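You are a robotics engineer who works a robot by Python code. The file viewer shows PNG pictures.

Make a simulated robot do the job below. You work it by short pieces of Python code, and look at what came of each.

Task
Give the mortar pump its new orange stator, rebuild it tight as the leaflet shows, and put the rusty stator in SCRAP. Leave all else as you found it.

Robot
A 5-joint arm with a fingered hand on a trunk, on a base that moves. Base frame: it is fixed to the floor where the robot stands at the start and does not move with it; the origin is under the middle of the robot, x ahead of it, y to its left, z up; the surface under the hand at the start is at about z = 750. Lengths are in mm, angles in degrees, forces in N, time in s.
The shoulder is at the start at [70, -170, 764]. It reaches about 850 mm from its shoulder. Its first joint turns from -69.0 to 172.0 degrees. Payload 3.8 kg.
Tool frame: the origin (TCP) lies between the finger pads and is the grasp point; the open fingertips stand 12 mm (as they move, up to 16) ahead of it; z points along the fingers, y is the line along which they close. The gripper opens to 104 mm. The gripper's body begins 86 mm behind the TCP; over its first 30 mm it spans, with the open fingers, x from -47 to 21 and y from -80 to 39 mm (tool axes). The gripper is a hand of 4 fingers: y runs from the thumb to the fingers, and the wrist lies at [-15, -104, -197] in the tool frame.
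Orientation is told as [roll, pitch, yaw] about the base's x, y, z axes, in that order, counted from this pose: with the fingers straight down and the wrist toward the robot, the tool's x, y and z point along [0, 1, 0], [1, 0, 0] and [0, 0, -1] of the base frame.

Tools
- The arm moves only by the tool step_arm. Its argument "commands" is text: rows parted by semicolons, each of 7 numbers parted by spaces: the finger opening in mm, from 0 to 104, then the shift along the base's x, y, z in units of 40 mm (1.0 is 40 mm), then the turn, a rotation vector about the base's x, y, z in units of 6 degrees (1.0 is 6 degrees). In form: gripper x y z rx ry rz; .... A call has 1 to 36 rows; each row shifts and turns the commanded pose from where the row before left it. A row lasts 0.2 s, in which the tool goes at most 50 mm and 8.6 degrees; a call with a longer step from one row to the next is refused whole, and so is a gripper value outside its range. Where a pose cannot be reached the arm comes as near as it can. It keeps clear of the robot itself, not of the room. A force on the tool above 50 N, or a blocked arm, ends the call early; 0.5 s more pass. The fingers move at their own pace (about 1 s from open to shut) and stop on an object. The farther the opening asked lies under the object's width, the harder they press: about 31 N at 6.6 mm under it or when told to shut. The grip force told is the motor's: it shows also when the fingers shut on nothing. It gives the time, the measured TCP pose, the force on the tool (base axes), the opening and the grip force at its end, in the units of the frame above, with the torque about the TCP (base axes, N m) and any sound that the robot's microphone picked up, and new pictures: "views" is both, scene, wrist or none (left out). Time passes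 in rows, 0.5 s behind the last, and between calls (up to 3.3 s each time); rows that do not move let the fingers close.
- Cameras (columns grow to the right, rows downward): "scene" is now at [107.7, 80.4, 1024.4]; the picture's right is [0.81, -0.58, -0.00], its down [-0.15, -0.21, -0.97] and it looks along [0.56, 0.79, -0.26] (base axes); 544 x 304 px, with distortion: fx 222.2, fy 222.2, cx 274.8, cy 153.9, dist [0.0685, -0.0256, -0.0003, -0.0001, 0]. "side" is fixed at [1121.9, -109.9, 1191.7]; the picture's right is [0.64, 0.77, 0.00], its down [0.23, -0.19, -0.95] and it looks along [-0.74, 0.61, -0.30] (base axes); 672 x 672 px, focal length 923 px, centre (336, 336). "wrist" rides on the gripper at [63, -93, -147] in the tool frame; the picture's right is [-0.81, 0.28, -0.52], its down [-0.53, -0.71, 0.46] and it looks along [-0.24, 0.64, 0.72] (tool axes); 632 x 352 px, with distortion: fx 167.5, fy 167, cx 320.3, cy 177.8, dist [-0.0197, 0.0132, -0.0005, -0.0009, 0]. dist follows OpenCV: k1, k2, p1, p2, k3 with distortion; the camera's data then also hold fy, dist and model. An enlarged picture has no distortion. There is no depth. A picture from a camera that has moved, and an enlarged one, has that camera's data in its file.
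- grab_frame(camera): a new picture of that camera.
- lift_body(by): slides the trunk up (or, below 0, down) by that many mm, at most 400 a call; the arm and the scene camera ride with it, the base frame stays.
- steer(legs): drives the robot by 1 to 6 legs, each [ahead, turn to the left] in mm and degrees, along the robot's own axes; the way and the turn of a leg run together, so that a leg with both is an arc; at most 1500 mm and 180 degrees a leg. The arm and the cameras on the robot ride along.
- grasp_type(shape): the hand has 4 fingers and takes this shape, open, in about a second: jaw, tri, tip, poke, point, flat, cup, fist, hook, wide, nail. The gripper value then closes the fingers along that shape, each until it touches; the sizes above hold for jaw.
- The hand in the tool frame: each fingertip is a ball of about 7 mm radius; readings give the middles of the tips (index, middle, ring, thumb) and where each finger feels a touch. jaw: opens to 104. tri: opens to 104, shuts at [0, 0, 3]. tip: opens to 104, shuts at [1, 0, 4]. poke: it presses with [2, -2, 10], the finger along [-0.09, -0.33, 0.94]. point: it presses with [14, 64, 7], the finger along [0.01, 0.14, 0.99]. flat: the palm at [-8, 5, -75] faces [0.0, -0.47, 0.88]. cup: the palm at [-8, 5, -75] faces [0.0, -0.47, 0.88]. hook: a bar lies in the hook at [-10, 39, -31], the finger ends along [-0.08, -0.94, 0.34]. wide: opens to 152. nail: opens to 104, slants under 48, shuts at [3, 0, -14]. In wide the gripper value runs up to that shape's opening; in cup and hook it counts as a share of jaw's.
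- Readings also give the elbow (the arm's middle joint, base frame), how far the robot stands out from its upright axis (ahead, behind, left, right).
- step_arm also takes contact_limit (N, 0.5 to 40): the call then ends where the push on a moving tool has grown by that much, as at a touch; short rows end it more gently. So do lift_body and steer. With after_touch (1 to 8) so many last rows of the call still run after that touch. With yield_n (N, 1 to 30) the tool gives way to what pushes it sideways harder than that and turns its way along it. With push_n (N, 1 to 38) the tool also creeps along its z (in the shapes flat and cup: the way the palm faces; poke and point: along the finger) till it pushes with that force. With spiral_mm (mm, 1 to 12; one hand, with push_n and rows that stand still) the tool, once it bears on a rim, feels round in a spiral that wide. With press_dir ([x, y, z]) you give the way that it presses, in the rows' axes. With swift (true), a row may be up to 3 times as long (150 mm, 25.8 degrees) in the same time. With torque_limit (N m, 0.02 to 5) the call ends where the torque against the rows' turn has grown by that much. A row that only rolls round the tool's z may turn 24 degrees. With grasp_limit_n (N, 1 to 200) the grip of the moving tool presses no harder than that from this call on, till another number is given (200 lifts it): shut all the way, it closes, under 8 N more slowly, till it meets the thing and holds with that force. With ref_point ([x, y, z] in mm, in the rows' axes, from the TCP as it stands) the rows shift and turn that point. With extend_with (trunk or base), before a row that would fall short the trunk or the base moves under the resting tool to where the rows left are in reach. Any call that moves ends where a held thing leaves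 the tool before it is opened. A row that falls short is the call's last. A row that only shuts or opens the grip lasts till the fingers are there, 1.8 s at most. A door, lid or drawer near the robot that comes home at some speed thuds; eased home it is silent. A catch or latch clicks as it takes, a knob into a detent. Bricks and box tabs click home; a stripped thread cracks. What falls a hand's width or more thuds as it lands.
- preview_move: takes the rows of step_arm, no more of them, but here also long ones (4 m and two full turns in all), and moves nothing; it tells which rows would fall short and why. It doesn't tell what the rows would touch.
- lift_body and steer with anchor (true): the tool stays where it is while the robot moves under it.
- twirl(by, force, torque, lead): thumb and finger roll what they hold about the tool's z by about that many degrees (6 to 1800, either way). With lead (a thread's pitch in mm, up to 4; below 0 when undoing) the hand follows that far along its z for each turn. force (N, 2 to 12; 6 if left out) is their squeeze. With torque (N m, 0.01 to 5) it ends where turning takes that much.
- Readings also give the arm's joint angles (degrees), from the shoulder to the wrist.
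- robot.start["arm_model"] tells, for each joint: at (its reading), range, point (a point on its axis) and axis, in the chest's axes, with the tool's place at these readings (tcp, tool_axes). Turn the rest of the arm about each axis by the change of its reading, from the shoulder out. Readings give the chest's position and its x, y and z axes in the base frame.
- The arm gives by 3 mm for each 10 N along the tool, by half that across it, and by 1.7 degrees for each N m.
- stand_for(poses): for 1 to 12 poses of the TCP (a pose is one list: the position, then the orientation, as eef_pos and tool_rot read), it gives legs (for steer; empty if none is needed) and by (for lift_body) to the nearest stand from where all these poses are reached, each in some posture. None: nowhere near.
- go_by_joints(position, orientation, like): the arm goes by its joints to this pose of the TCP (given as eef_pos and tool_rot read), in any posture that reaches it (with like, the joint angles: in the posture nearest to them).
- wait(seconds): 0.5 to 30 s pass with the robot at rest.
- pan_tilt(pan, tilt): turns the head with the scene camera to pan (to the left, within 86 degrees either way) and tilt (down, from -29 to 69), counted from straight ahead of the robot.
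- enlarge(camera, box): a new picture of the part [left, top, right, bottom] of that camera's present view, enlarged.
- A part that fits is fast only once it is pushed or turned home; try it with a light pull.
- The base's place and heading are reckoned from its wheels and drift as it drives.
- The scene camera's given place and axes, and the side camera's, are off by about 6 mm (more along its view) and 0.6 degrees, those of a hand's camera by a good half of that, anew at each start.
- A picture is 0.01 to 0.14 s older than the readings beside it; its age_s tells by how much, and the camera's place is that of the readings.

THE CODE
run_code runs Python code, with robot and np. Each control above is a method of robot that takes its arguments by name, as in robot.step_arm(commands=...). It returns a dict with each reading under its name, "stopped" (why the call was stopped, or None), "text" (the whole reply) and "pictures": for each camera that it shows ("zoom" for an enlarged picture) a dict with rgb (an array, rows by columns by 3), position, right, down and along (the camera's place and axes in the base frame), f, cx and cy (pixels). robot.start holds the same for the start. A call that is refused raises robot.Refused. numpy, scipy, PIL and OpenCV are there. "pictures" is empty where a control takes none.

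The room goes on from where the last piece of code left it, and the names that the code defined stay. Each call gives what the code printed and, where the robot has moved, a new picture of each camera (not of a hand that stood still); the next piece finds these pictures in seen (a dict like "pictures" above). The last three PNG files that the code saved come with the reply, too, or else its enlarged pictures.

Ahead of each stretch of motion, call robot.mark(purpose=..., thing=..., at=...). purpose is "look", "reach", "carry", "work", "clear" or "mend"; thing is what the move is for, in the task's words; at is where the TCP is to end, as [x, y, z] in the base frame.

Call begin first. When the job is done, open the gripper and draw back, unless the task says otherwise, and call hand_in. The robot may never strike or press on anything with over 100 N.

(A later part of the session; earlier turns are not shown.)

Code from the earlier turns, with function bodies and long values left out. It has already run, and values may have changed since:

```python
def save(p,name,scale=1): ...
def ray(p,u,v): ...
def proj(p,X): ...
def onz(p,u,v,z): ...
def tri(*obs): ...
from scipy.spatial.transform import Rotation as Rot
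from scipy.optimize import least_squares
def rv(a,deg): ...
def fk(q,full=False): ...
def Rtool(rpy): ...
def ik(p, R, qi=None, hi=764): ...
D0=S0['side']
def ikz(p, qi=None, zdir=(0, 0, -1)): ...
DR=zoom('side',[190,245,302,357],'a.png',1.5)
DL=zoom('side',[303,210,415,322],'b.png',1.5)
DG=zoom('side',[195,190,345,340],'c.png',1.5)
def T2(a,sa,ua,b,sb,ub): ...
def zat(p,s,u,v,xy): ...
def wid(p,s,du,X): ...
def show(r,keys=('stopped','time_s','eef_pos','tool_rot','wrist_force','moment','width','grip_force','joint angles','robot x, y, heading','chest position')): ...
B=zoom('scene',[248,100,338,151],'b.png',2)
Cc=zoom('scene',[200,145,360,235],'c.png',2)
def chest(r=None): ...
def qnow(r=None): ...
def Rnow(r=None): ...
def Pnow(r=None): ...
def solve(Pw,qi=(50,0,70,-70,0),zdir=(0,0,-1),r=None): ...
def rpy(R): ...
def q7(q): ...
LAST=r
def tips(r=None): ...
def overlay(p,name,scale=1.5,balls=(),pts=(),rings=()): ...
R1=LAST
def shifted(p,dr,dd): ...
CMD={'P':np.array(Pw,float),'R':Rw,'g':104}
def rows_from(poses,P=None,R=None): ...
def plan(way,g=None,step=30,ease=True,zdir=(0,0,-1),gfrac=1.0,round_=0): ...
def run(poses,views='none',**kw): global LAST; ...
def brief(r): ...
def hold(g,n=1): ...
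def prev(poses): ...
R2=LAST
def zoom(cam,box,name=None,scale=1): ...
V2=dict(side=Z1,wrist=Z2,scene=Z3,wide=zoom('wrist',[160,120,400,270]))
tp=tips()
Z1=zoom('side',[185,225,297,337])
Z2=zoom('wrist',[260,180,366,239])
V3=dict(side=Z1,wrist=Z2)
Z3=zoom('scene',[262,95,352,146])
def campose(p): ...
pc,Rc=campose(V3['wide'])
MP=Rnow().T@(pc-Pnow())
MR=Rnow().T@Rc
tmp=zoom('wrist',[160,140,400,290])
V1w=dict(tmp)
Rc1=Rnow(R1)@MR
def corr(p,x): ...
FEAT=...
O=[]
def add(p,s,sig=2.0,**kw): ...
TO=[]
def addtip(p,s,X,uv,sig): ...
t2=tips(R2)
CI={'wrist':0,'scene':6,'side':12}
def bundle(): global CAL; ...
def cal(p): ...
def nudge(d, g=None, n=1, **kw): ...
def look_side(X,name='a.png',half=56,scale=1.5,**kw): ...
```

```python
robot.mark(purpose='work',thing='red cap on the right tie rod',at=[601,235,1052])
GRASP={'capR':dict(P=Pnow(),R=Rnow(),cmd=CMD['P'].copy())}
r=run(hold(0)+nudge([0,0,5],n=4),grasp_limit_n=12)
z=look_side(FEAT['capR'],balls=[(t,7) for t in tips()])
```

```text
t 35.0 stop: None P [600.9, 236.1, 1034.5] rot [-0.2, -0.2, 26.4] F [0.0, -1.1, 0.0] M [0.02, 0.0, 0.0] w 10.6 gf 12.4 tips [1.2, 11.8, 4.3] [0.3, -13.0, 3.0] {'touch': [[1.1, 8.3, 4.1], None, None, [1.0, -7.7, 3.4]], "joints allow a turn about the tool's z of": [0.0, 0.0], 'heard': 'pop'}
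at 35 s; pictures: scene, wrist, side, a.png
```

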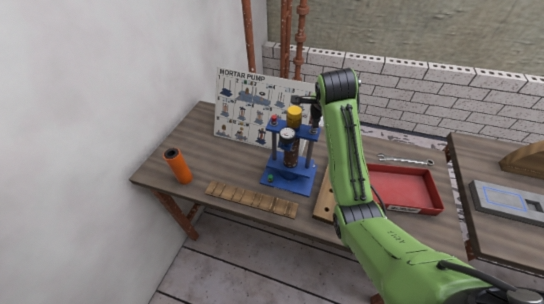

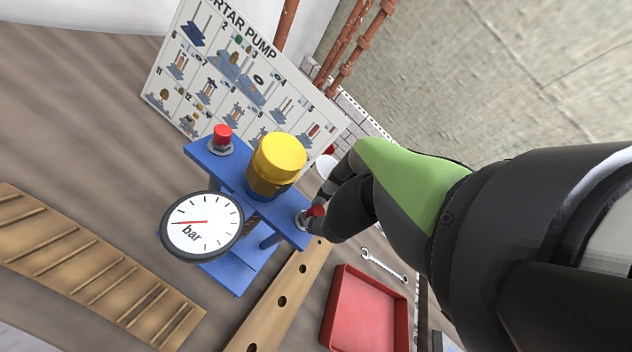

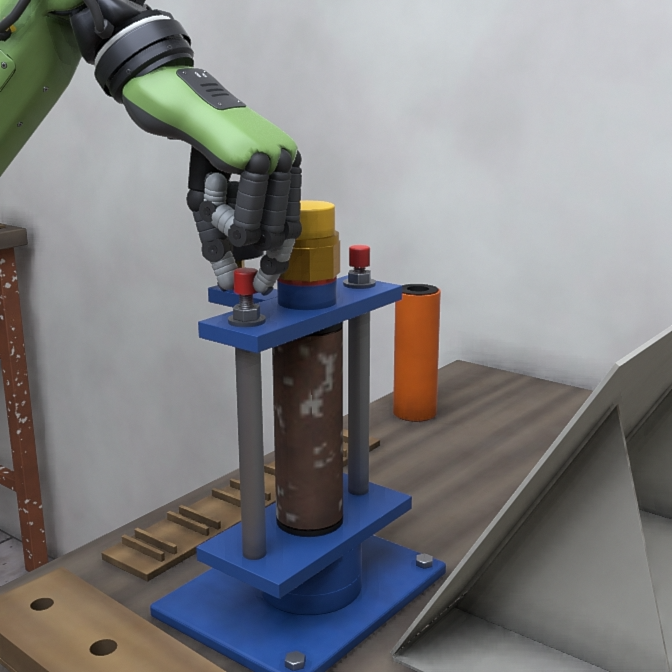

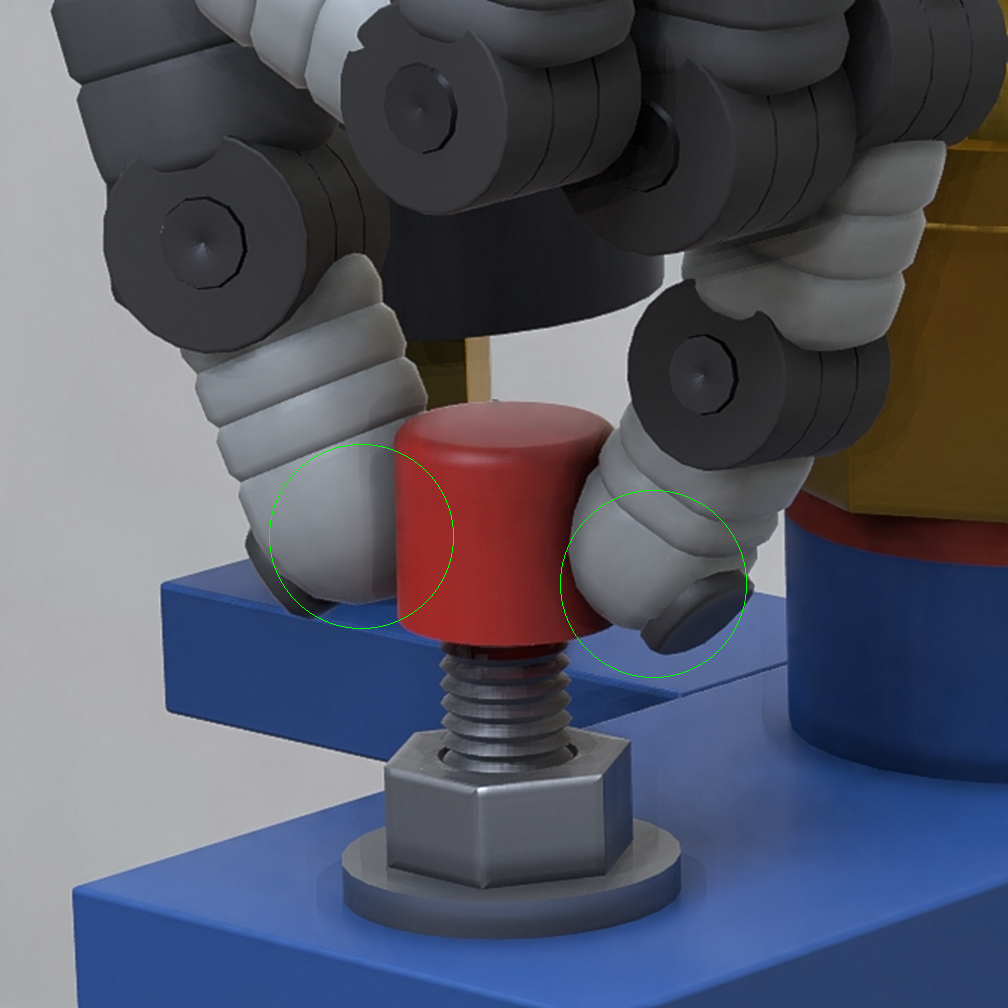

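```python
cC=cal(Cc); w3=cal(V3['wide'])
print(T2(cC,2,(952,102),w3,2,(825,572)),T2(cC,2,(925,205),w3,2,(748,690)))
Db=zoom('side',[0,520,250,672]); Db2=cal(Db); save(Db,'a.png',1.5)
print(tri((cC,862/2,439/2),(corr(D0,CAL['side']),42,604)),tri((cC,896/2,312/2),(corr(D0,CAL['side']),103.5,647.5)))
for n,uv in dict(nl=(768,472),nr=(925,527),fr=(1030,75),fl=(902,40),h1=(862,439),h2=(896,312),h3=(925,205),h4=(952,102)).items(): print(n,onz(cC,uv[0]/2,uv[1]/2,782))
for a,b in [((78,330),(119,254)),((131,345),(170,267)),((211,368),(249,289)),((266,383),(302,303)),((347,405),(379,326)),((393,418),(424,337)),((474,441),(501,358)),((501,449),(529,365)),((575,470),(599,383)),((604,478),(627,390))]:
    print(onz(cC,a[0]/2,a[1]/2,762),onz(cC,b[0]/2,b[1]/2,762))
print(tri((cC,668/2,402/2),(corr(D0,CAL['side']),147.5,570)))
```

```text
(array([730.6, 145.2, 784.1]), [0.3, 0.3]) (array([658.2, 131.9, 775.8]), [0.0, 0.0])
(array([500.9, 106.6, 782.3]), [1.2, 1.2]) (array([579.5, 119.8, 782.4]), [1.0, 1.0])
nl [459.5 138.7 782. ]
nr [473.4  60.8 782. ]
fr [777.5 112.2 782. ]
fl [763.5 189.6 782. ]
h1 [500.7 105.5 782. ]
h2 [579.3 118.9 782. ]
h3 [653.6 131.4 782. ]
h4 [732.8 145.3 782. ]
[347.6 500.8 762. ] [397.3 514.1 762. ]
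[355.6 469.7 762. ] [405.7 483.6 762. ]
[367.2 423.5 762. ] [417.4 436.3 762. ]
[375.5 392.6 762. ] [425.6 405.5 762. ]
[387.5 347.9 762. ] [435.9 360.5 762. ]
[394.  322.8 762. ] [443.  335.5 762. ]
[405.1 279.2 762. ] [454.  292.6 762. ]
[408.6 264.8 762. ] [458.2 277.4 762. ]
[418.5 226.  762. ] [468.5 239.7 762. ]
[422.5 211.1 762. ] [472.7 224.9 762. ]
(array([478.7, 204.9, 761.9]), [2.0, 2.0])
at 35 s; pictures: a.png
```

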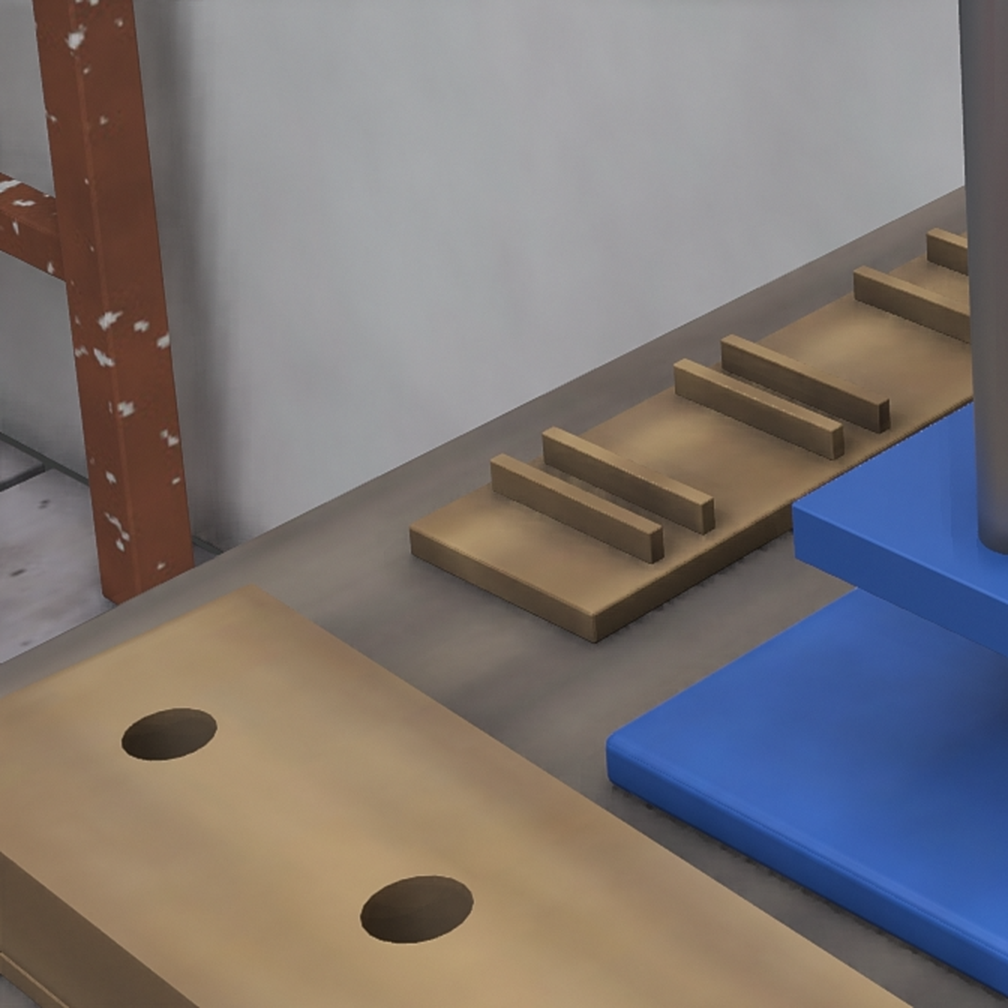

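```python
def blk(s,t,z): return np.array([500.7,105.5,0])+s*np.array([.985,.170,0])+t*np.array([-.170,.985,0])+[0,0,z]
SPOT=dict(capR=blk(250,-20,791),capL=blk(202,-20,791),nutR=blk(153,-24,791),nutL=blk(108,-22,791))
def sync(g=None): CMD.update(P=Pnow(),R=Rnow()); 
robot.mark(purpose='carry',thing='red cap of the right tie rod',at=SPOT['capR'].round().tolist())
r=run(nudge([0,0,17],n=3))
z=look_side(FEAT['capR'],balls=[(t,7) for t in tips()]); ZROD=z
sync()
S=SPOT['capR']
ps=plan([CMD['P']+[3,-8,6],[655,140,1040],S+[-4,0,70],S+[0,0,8]],step=40,round_=50); print(len(ps)); prev(ps)
```

```text
t 36.0 stop: None P [601.2, 235.1, 1052.9] rot [-0.2, -0.1, 26.4] F [0.2, 0.2, -0.8] M [0.01, 0.0, 0.01] w 10.6 gf 12.3 tips [1.2, 11.8, 4.3] [0.3, -13.0, 3.0] {'touch': [[1.3, 8.5, 3.7], None, None, [1.0, -8.0, 3.1]], "joints allow a turn about the tool's z of": [0.0, 0.0]}
13
every row is in reach
fingertips at the last pose, as now bent (base frame): [[762.0, 131.0, 794.0], [749.0, 120.0, 857.0], [749.0, 103.0, 864.0], [737.0, 127.0, 795.0]]
at 36 s; pictures: scene, wrist, side, a.png
```

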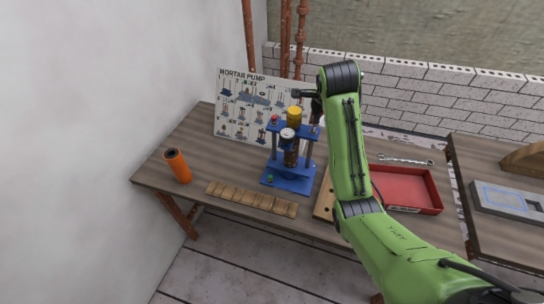

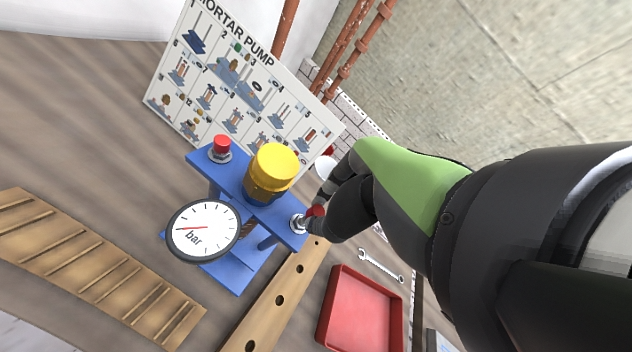

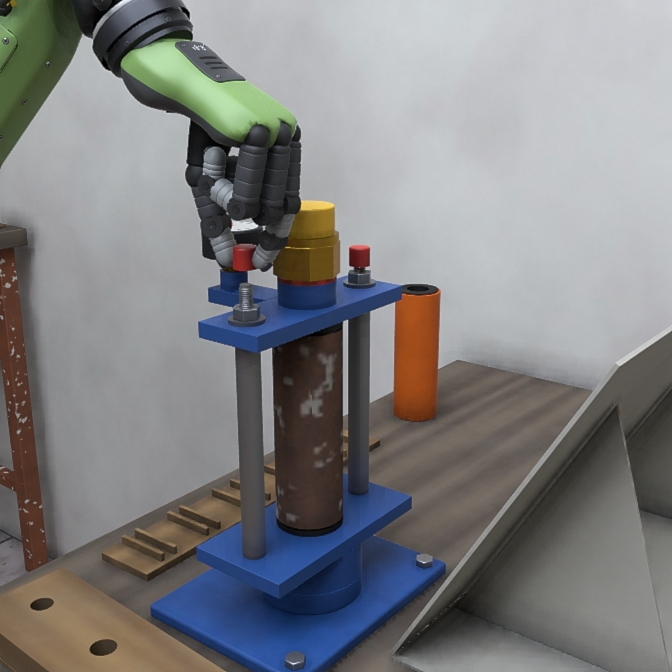

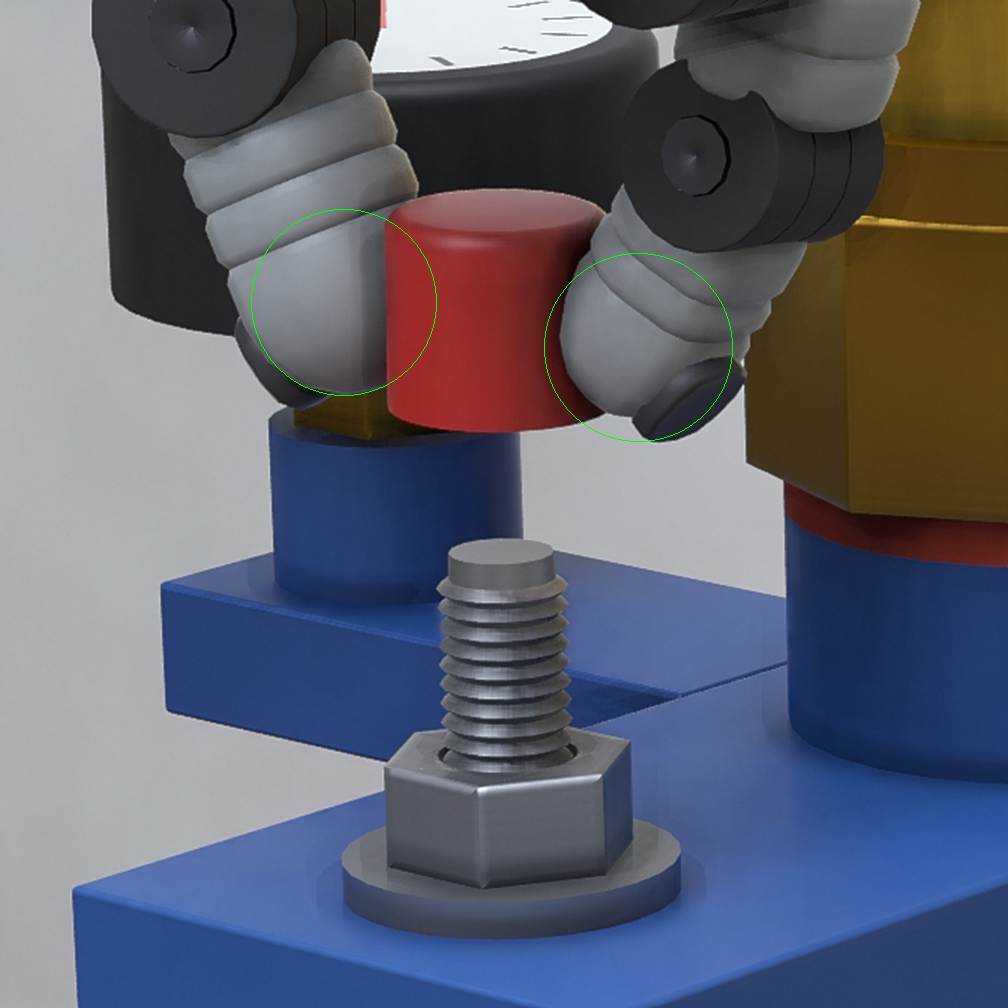

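```python
r=run(ps)
r=run(nudge([0,0,-12],n=8),contact_limit=2.5)
def look_wrist(name='b.png',box=(260,175,366,234),scale=2,**kw):
    z=zoom('wrist',list(box))
    if name: overlay(cal(z),name,scale,**kw)
    return z
z=look_wrist(balls=[(t,7) for t in tips()])
```

```text
t 39.0 stop: None P [749.9, 129.4, 799.3] rot [0.2, -0.1, 6.4] F [-0.7, 0.2, -0.1] M [-0.01, -0.01, 0.02] w 12.5 gf 12.6 tips [1.2, 11.8, 4.3] [0.3, -12.8, 1.1] {'touch': [[1.2, 7.7, 3.3], None, None, [1.2, -8.2, 1.7]], "joints allow a turn about the tool's z of": [0.0, 0.0]}
t 41.0 stop: stopped in row 7: the force on the tool changed by as much as was asked; the commanded pose now lies on the row's line, as far along as the tool got P [750.2, 129.0, 792.2] rot [0.3, -0.2, 6.7] F [0.0, 0.9, 0.0] M [0.01, -0.02, -0.03] w 12.7 gf 11.9 tips [1.2, 11.8, 4.3] [0.3, -12.8, 1.1] {'touch': [[0.5, 8.8, 3.6], None, None, [1.3, -8.2, 2.3]], "joints allow a turn about the tool's z of": [0.0, 0.0], 'stopped in row 7': "the force on the tool changed by as much as was asked; the commanded pose now lies on the row's line, as far along as the tool got"}
at 41 s; pictures: scene, wrist, side, b.png
```

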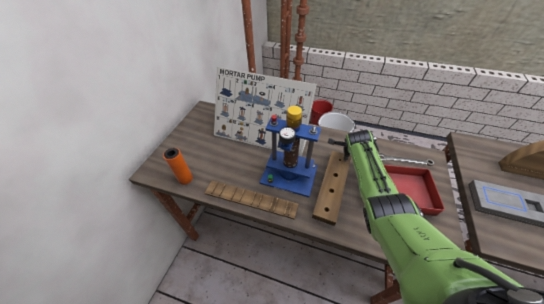

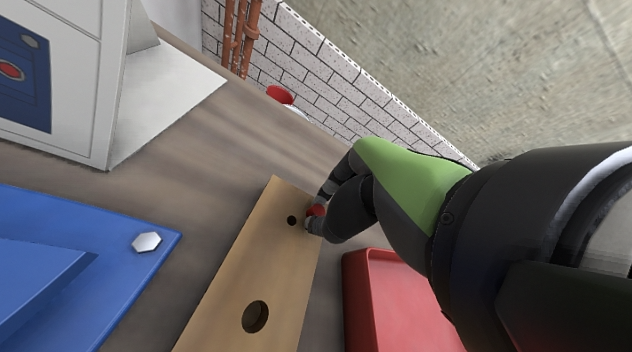

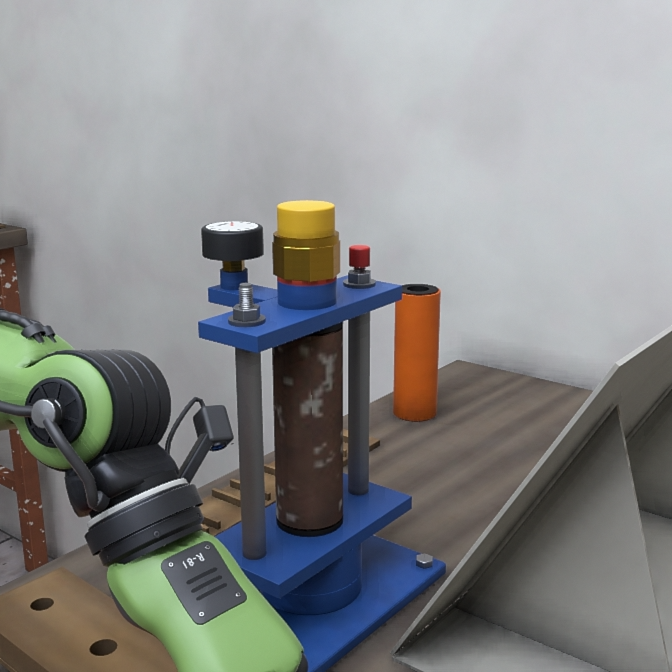

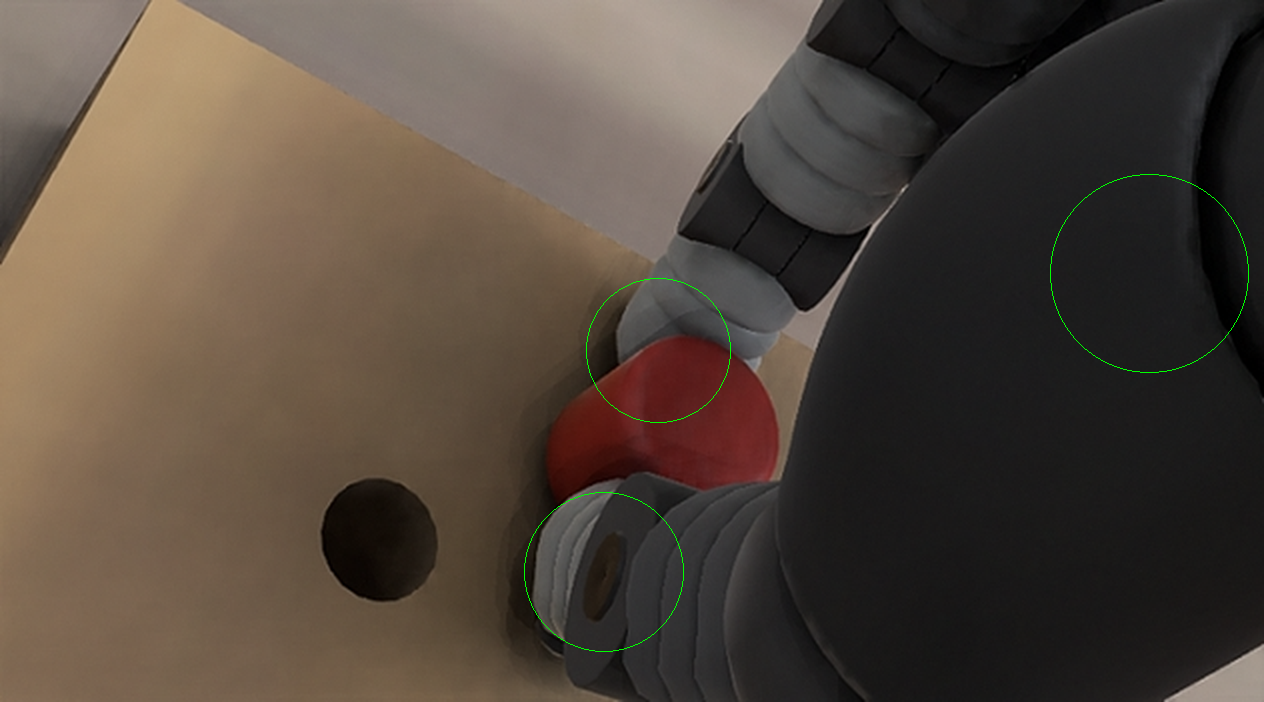

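```python
print(tri((cal(z),379/2,540/2),(cC,952/2,102/2)))
PUT={'capR':dict(P=Pnow(),R=Rnow())}
robot.mark(purpose='clear',thing='red cap of the right tie rod',at=(Pnow()+[0,0,30]).round().tolist())
r=run(hold(26)+nudge([0,0,22],g=26,n=2))
PUT['capR']['view']=look_wrist('b.png',box=(240,190,346,249))
sync()
CL=FEAT['capL']
robot.mark(purpose='reach',thing='red cap on the left tie rod',at=[571,362,1030])
ps=plan([CMD['P']+[-4,0,50],[660,135,1060],[610,240,1118],[575,350,1108],[571.6,361.4,1085],[571.6,361.4,1046]],g=30,step=42,round_=50); print(len(ps)); prev(ps)
r=run(ps)
z=look_side(CL,balls=[(t,7) for t in tips()],pts=[CL]); VL={'side':z}
VL['wrist']=look_wrist('c.png',balls=[(t,7) for t in tips()],pts=[CL])
```

```text
(array([731.5, 145.1, 783.5]), [0.0, 0.0])
t 42.9 stop: None P [749.7, 128.3, 812.3] rot [0.3, 0.0, 5.4] F [0.0, -0.4, 0.2] M [-0.01, -0.03, 0.01] w 24.3 gf 0.1 tips [0.0, 18.2, 2.7] [0.0, -18.5, 2.4] {"joints allow a turn about the tool's z of": [0.0, 0.0]}
19
every row is in reach
fingertips at the last pose, as now bent (base frame): [[584.0, 375.0, 1044.0], [576.0, 353.0, 1095.0], [586.0, 340.0, 1102.0], [560.0, 348.0, 1045.0]]
Traceback (most recent call last):
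  File "code27", line 11, in <module>
    r=run(ps)
  File "code17", line 37, in run
    r=robot.step_arm(commands=rows_from(poses),views=views,**kw); LAST=r
Refused: row 11 steps farther than a row can; nothing moved
at 43 s; pictures: scene, wrist, side, b.png
```

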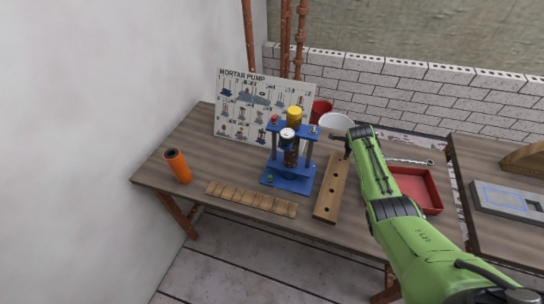

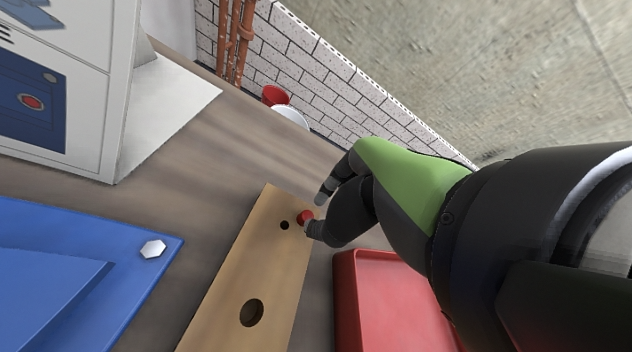

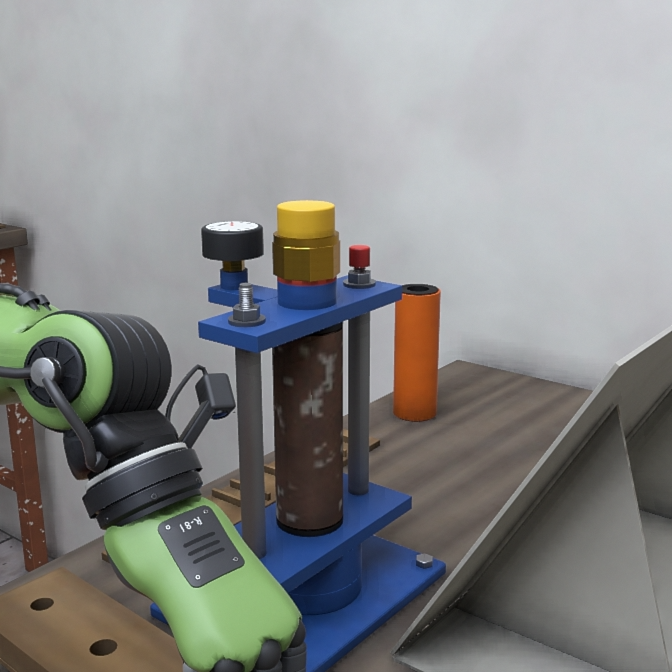

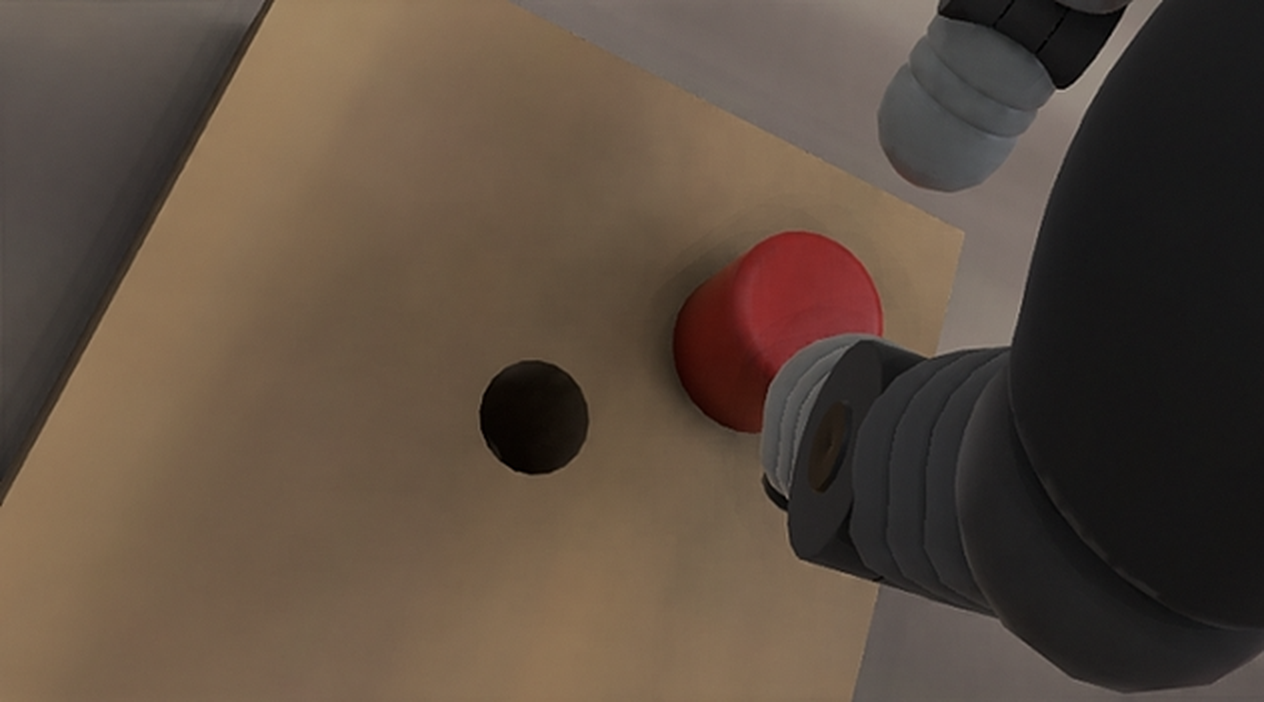

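```python
def get_cmd(n=10):
    acc=[]
    for k in range(n):
        o=k/n; r=robot.preview_move(commands=f'{CMD["g"]} {o/40} {o/40} {o/40} 0 0 0')
        key=[kk for kk in r if kk.startswith('fingertips')][0]; acc.append(np.array(r[key])-o)
    Wt=np.mean(acc,0); Tt=np.array(LAST['fingertips'])
    rot,rs=Rot.align_vectors(Wt-Wt.mean(0),Tt-Tt.mean(0)); R=rot.as_matrix()
    return Wt.mean(0)-R@Tt.mean(0),R,rs
with np.printoptions(precision=2):
    Pc,Rc_,rs=get_cmd(); print(Pc,rpy(Rc_),rs,Pnow(),LAST['tool_rot'],rpy(solve(Pc,qnow())[1]))
```

```text
[750.09 128.62 813.16] [0.67 0.3  5.11] 0.7295266082213089 [749.7 128.3 812.3] [0.3, 0.0, 5.4] [-0.    0.    5.61]
at 43 s; pictures: scene, wrist, side
```

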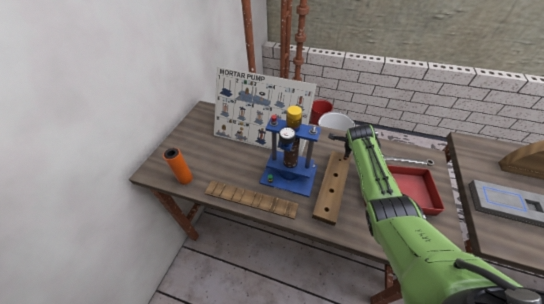

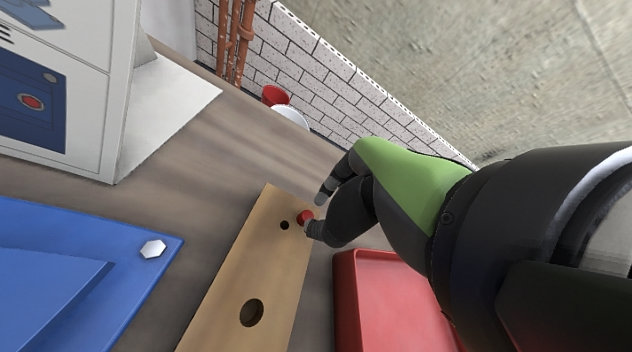

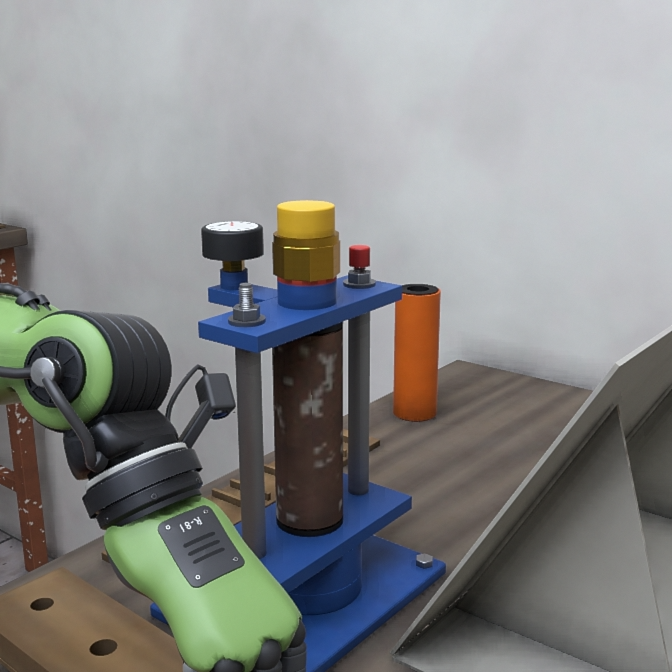

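```python
ps=plan([CMD['P']+[-4,0,50],[660,135,1060],[610,240,1118],[575,350,1108],[571.6,361.4,1085],[571.6,361.4,1046]],g=30,step=38,round_=50)
r=run(ps)
z=look_side(CL,balls=[(t,7) for t in tips()],pts=[CL]); VL={'side':z}
VL['wrist']=look_wrist('b.png',box=(250,180,356,239),balls=[(t,7) for t in tips()],pts=[CL])
def look_head(X,name='c.png',w=45,scale=2,**kw):
    u=proj(corr(seen['scene'] if HEAD is None else HEAD,CAL['scene']),X); h=int(round(w*304/544))
    l=int(np.clip(round(u[0]-w),0,544-2*w)); t=int(np.clip(round(u[1]-h),0,304-2*h))
    z=zoom('scene',[l,t,l+2*w,t+2*h])
    if name: overlay(cal(z),name,scale,**kw)
    return z
HEAD=None
VL['scene']=look_head(CL,balls=[(t,7) for t in tips()],pts=[CL])
```

```text
t 47.5 stop: None P [572.4, 361.4, 1046.7] rot [0.0, 0.0, 47.9] F [0.4, -0.5, -0.3] M [-0.02, -0.02, -0.06] w 29.5 gf 0.1 tips [-0.3, 22.1, 3.8] [-0.1, -22.7, 3.1] {"joints allow a turn about the tool's z of": [0.0, 0.0]}
at 48 s; pictures: scene, wrist, side, a.png, b.png, c.png
```

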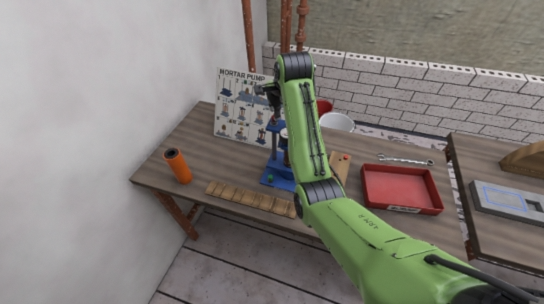

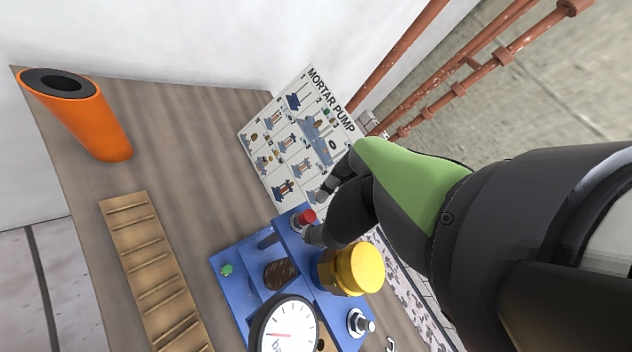

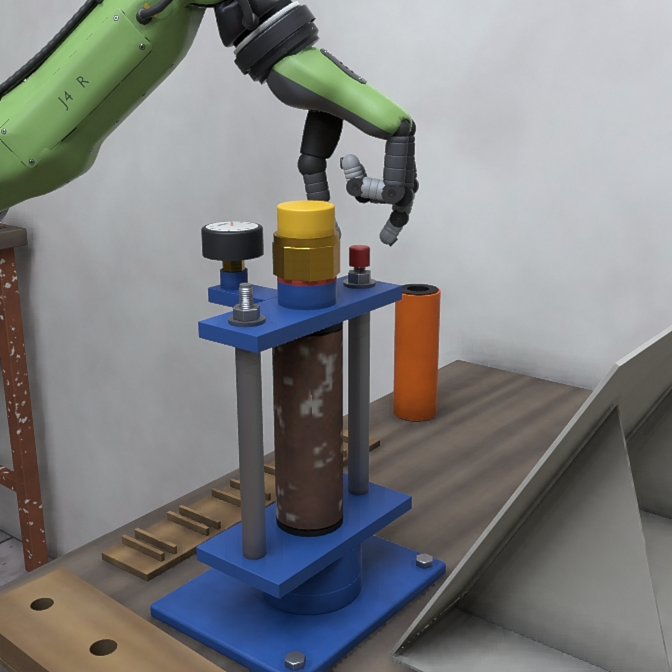

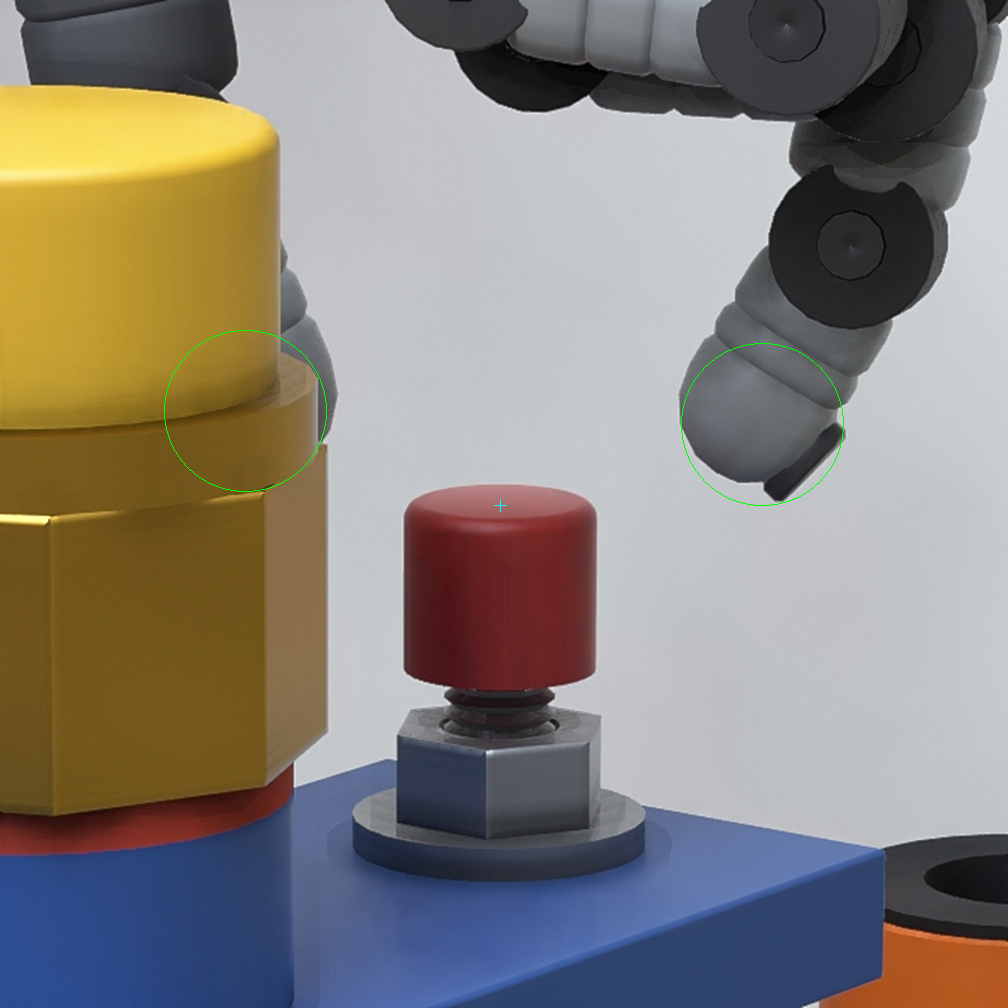

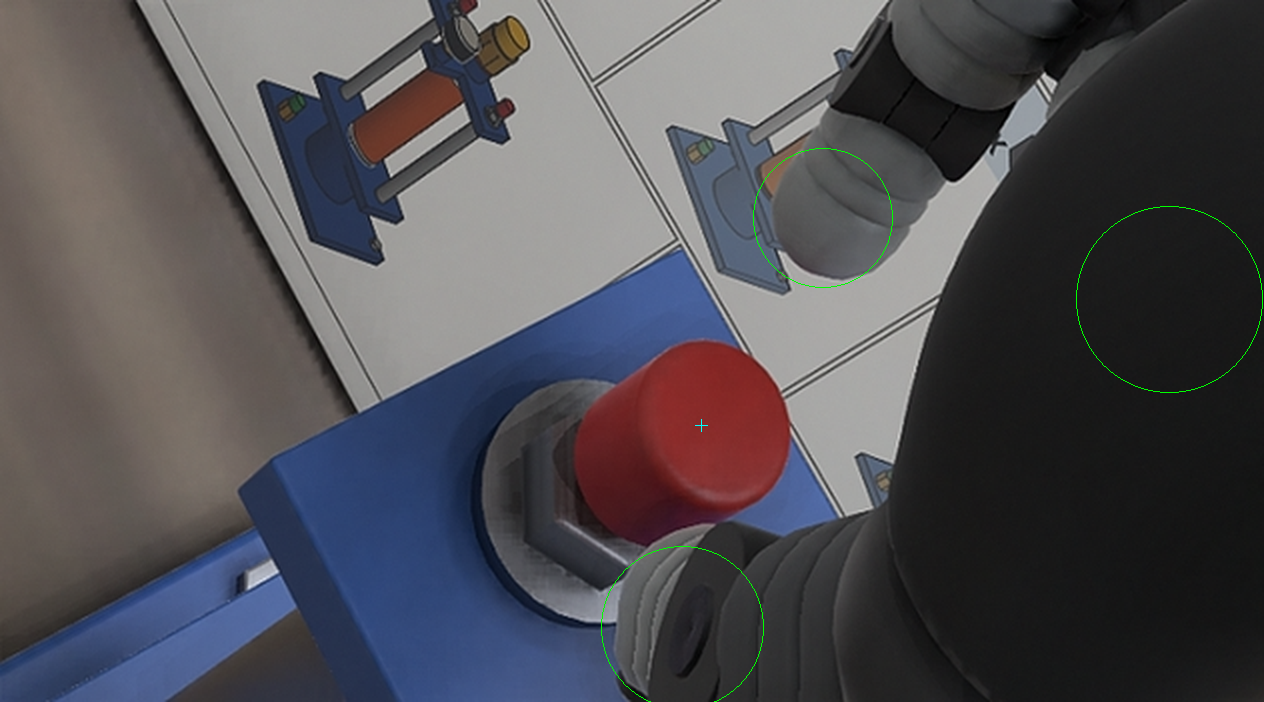

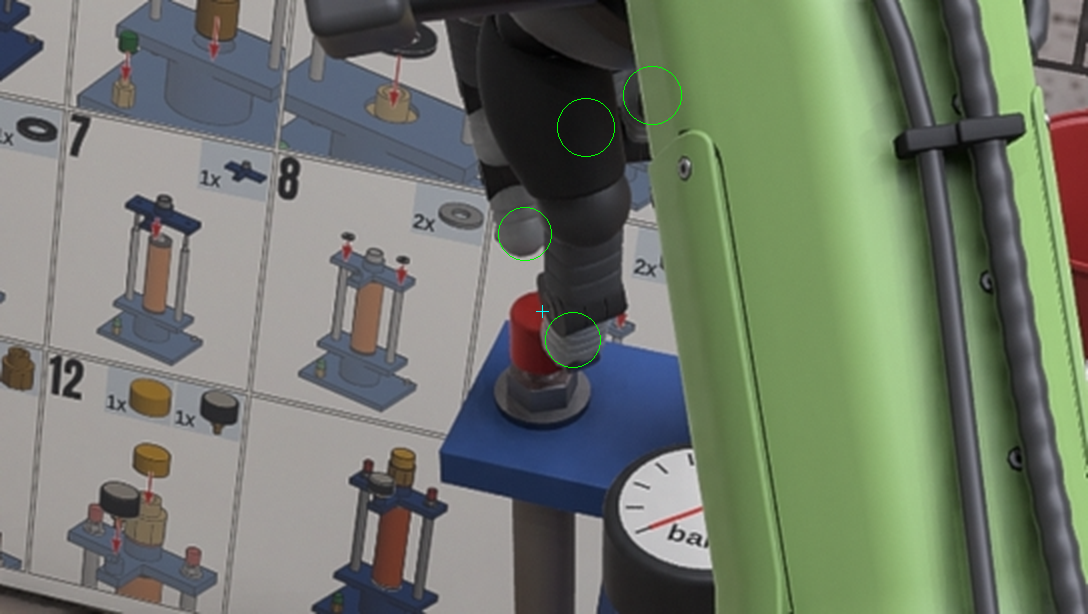

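```python
add(VL['wrist'],2,4,capL=(714,420),FL=(274,458),BL=(682,249))
add(VL['scene'],2,capL=(540,314),FL=(441,453),BL=(507,323))
addtip(VL['wrist'],2,tips()[0],(840,215),8); addtip(VL['scene'],2,tips()[0],(520,231),4); addtip(VL['side'],1.5,tips()[0],(755,412),10)
bundle(); CL=FEAT['capL']
def tool_target(X,off,z):
    # TCP such that X lies at off=(x,y) in the tool frame
    Pn=np.array([X[0],X[1],z],float); _,Rn,_=solve(Pn,qnow()); d=Rn@np.array([off[0],off[1],0.]); return Pn-[d[0],d[1],0]
Tg=tool_target(CL,(0.8,-0.3),1029.3); print(Tg)
sync()
r=run(nudge(Tg-Pnow(),g=26,n=3))
print('cap in tool',Rnow().T@(CL-Pnow()))
```

```text
capR [ 599.9  236.3 1035.1] [0.8 0.6 0.7]
capL [ 571.6  362.4 1034.3] [0.8 0.5 0.7]
gau [ 513.2  282.5 1052.4] [0.7 0.6 0.9]
FR [ 577.7  210.9 1004.2] [0.8 0.6 0.8]
BR [ 631.3  223.  1004.5] [0.8 0.6 0.8]
FL [ 540.9  375.3 1003.6] [0.8 0.6 0.9]
BL [ 594.6  387.5 1003.6] [0.9 0.6 0.8]
IR [ 561.9  278.6 1004.1] [0.7 0.5 0.7]
IL [ 555.6  307.2 1003.4] [2.  1.7 5.9]
{'wrist': array([ 4.71, -4.74,  0.46, -0.16,  0.21,  0.62]), 'scene': array([-0.9 ,  0.05,  6.5 , -0.02, -0.06,  0.37]), 'side': array([-0.4 , -3.67, 15.13, -0.37, -0.23,  0.01])}
bad [('scene', 'FL', array([-0.7,  2.4])), ('wrist', 'FR', array([1.1, 1.8])), ('wrist', 'capR', array([ 1.8, -0.5]))]
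tips [[ 0.3 -0.9]
 [-1.4  0.9]
 [ 1.2 -0.5]
 [ 0.1 -1.1]
 [-1.  -0. ]
 [ 0.7  0.9]
 [-0.2  0.3]]
[ 572.4  362.1 1029.3]
t 48.5 stop: None P [571.3, 361.5, 1030.5] rot [0.1, 0.0, 47.9] F [0.2, -0.4, -0.2] M [0.02, -0.01, -0.03] w 25.1 gf 0.1 tips [-0.1, 20.8, 3.8] [-0.4, -20.8, 3.2] {"joints allow a turn about the tool's z of": [0.0, 0.0]}
cap in tool [ 0.4  0.9 -3.8]
at 49 s; pictures: scene, wrist, side
```

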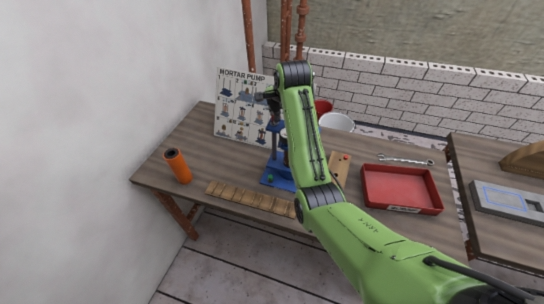

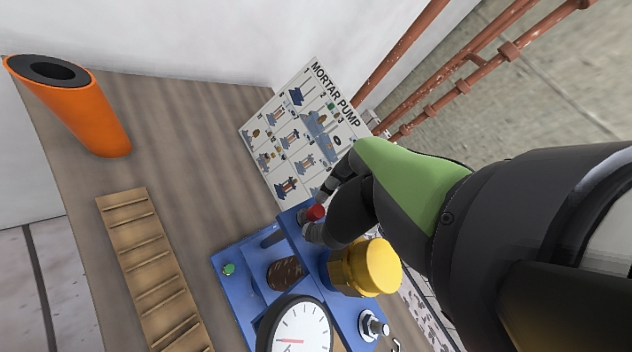

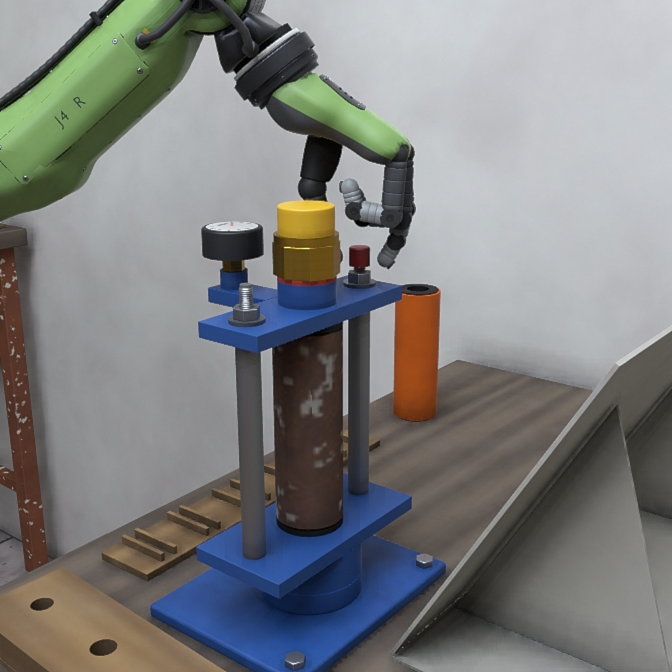

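```python
g=robot.grab_frame(camera='wrist'); print([k for k in g if k!='pictures']); print(g['text'][:300])
def settled():
    p=robot.grab_frame(camera='wrist')['pictures']['wrist']; pc,Rc=campose(p); R=Rc@MR.T
    U,_,Vt=np.linalg.svd(R); R=U@Vt
    return pc-R@MP,R
with np.printoptions(precision=2):
    P_,R_=settled(); print(P_,rpy(R_),Pnow())
```

```text
['stopped', 'text', 'taken']
taken
[ 571.37  361.5  1027.83] [-0.01 -0.03 47.92] [ 571.3  361.5 1030.5]
at 49 s; pictures: none, as the robot has not moved
```

```python
def wait(t=0.5):
    global LAST
    LAST=robot.wait(seconds=t); brief(LAST); return LAST
wait()
with np.printoptions(precision=2): print(settled()[0])
V4={'side':look_side(CL,balls=[(t,7) for t in tips()],pts=[CL]),'wrist':look_wrist('b.png',box=(250,170,356,229),balls=[(t,7) for t in tips()],pts=[CL]),'scene':look_head(CL,balls=[(t,7) for t in tips()],pts=[CL])}; R4=LAST
for V in (V2,VL):
    pc,Rc=campose(V['wrist']); R=Rc@MR.T; print(pc-R@MP)
```

```text
t 49.0 stop: None P [571.5, 361.4, 1030.3] rot [0.1, 0.0, 47.9] F [-0.6, -0.3, -0.1] M [0.02, -0.01, 0.0] w 25.1 gf 0.0 tips [-0.1, 20.8, 3.8] [-0.4, -20.8, 3.2] {'mean force': [-0.12, -0.05, 0.41]}
[ 571.51  361.36 1027.65]
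[ 600.3  236.1 1042.5]
[ 573.5  361.6 1047.1]
at 49 s; pictures: scene, wrist, side, a.png, b.png, c.png
```

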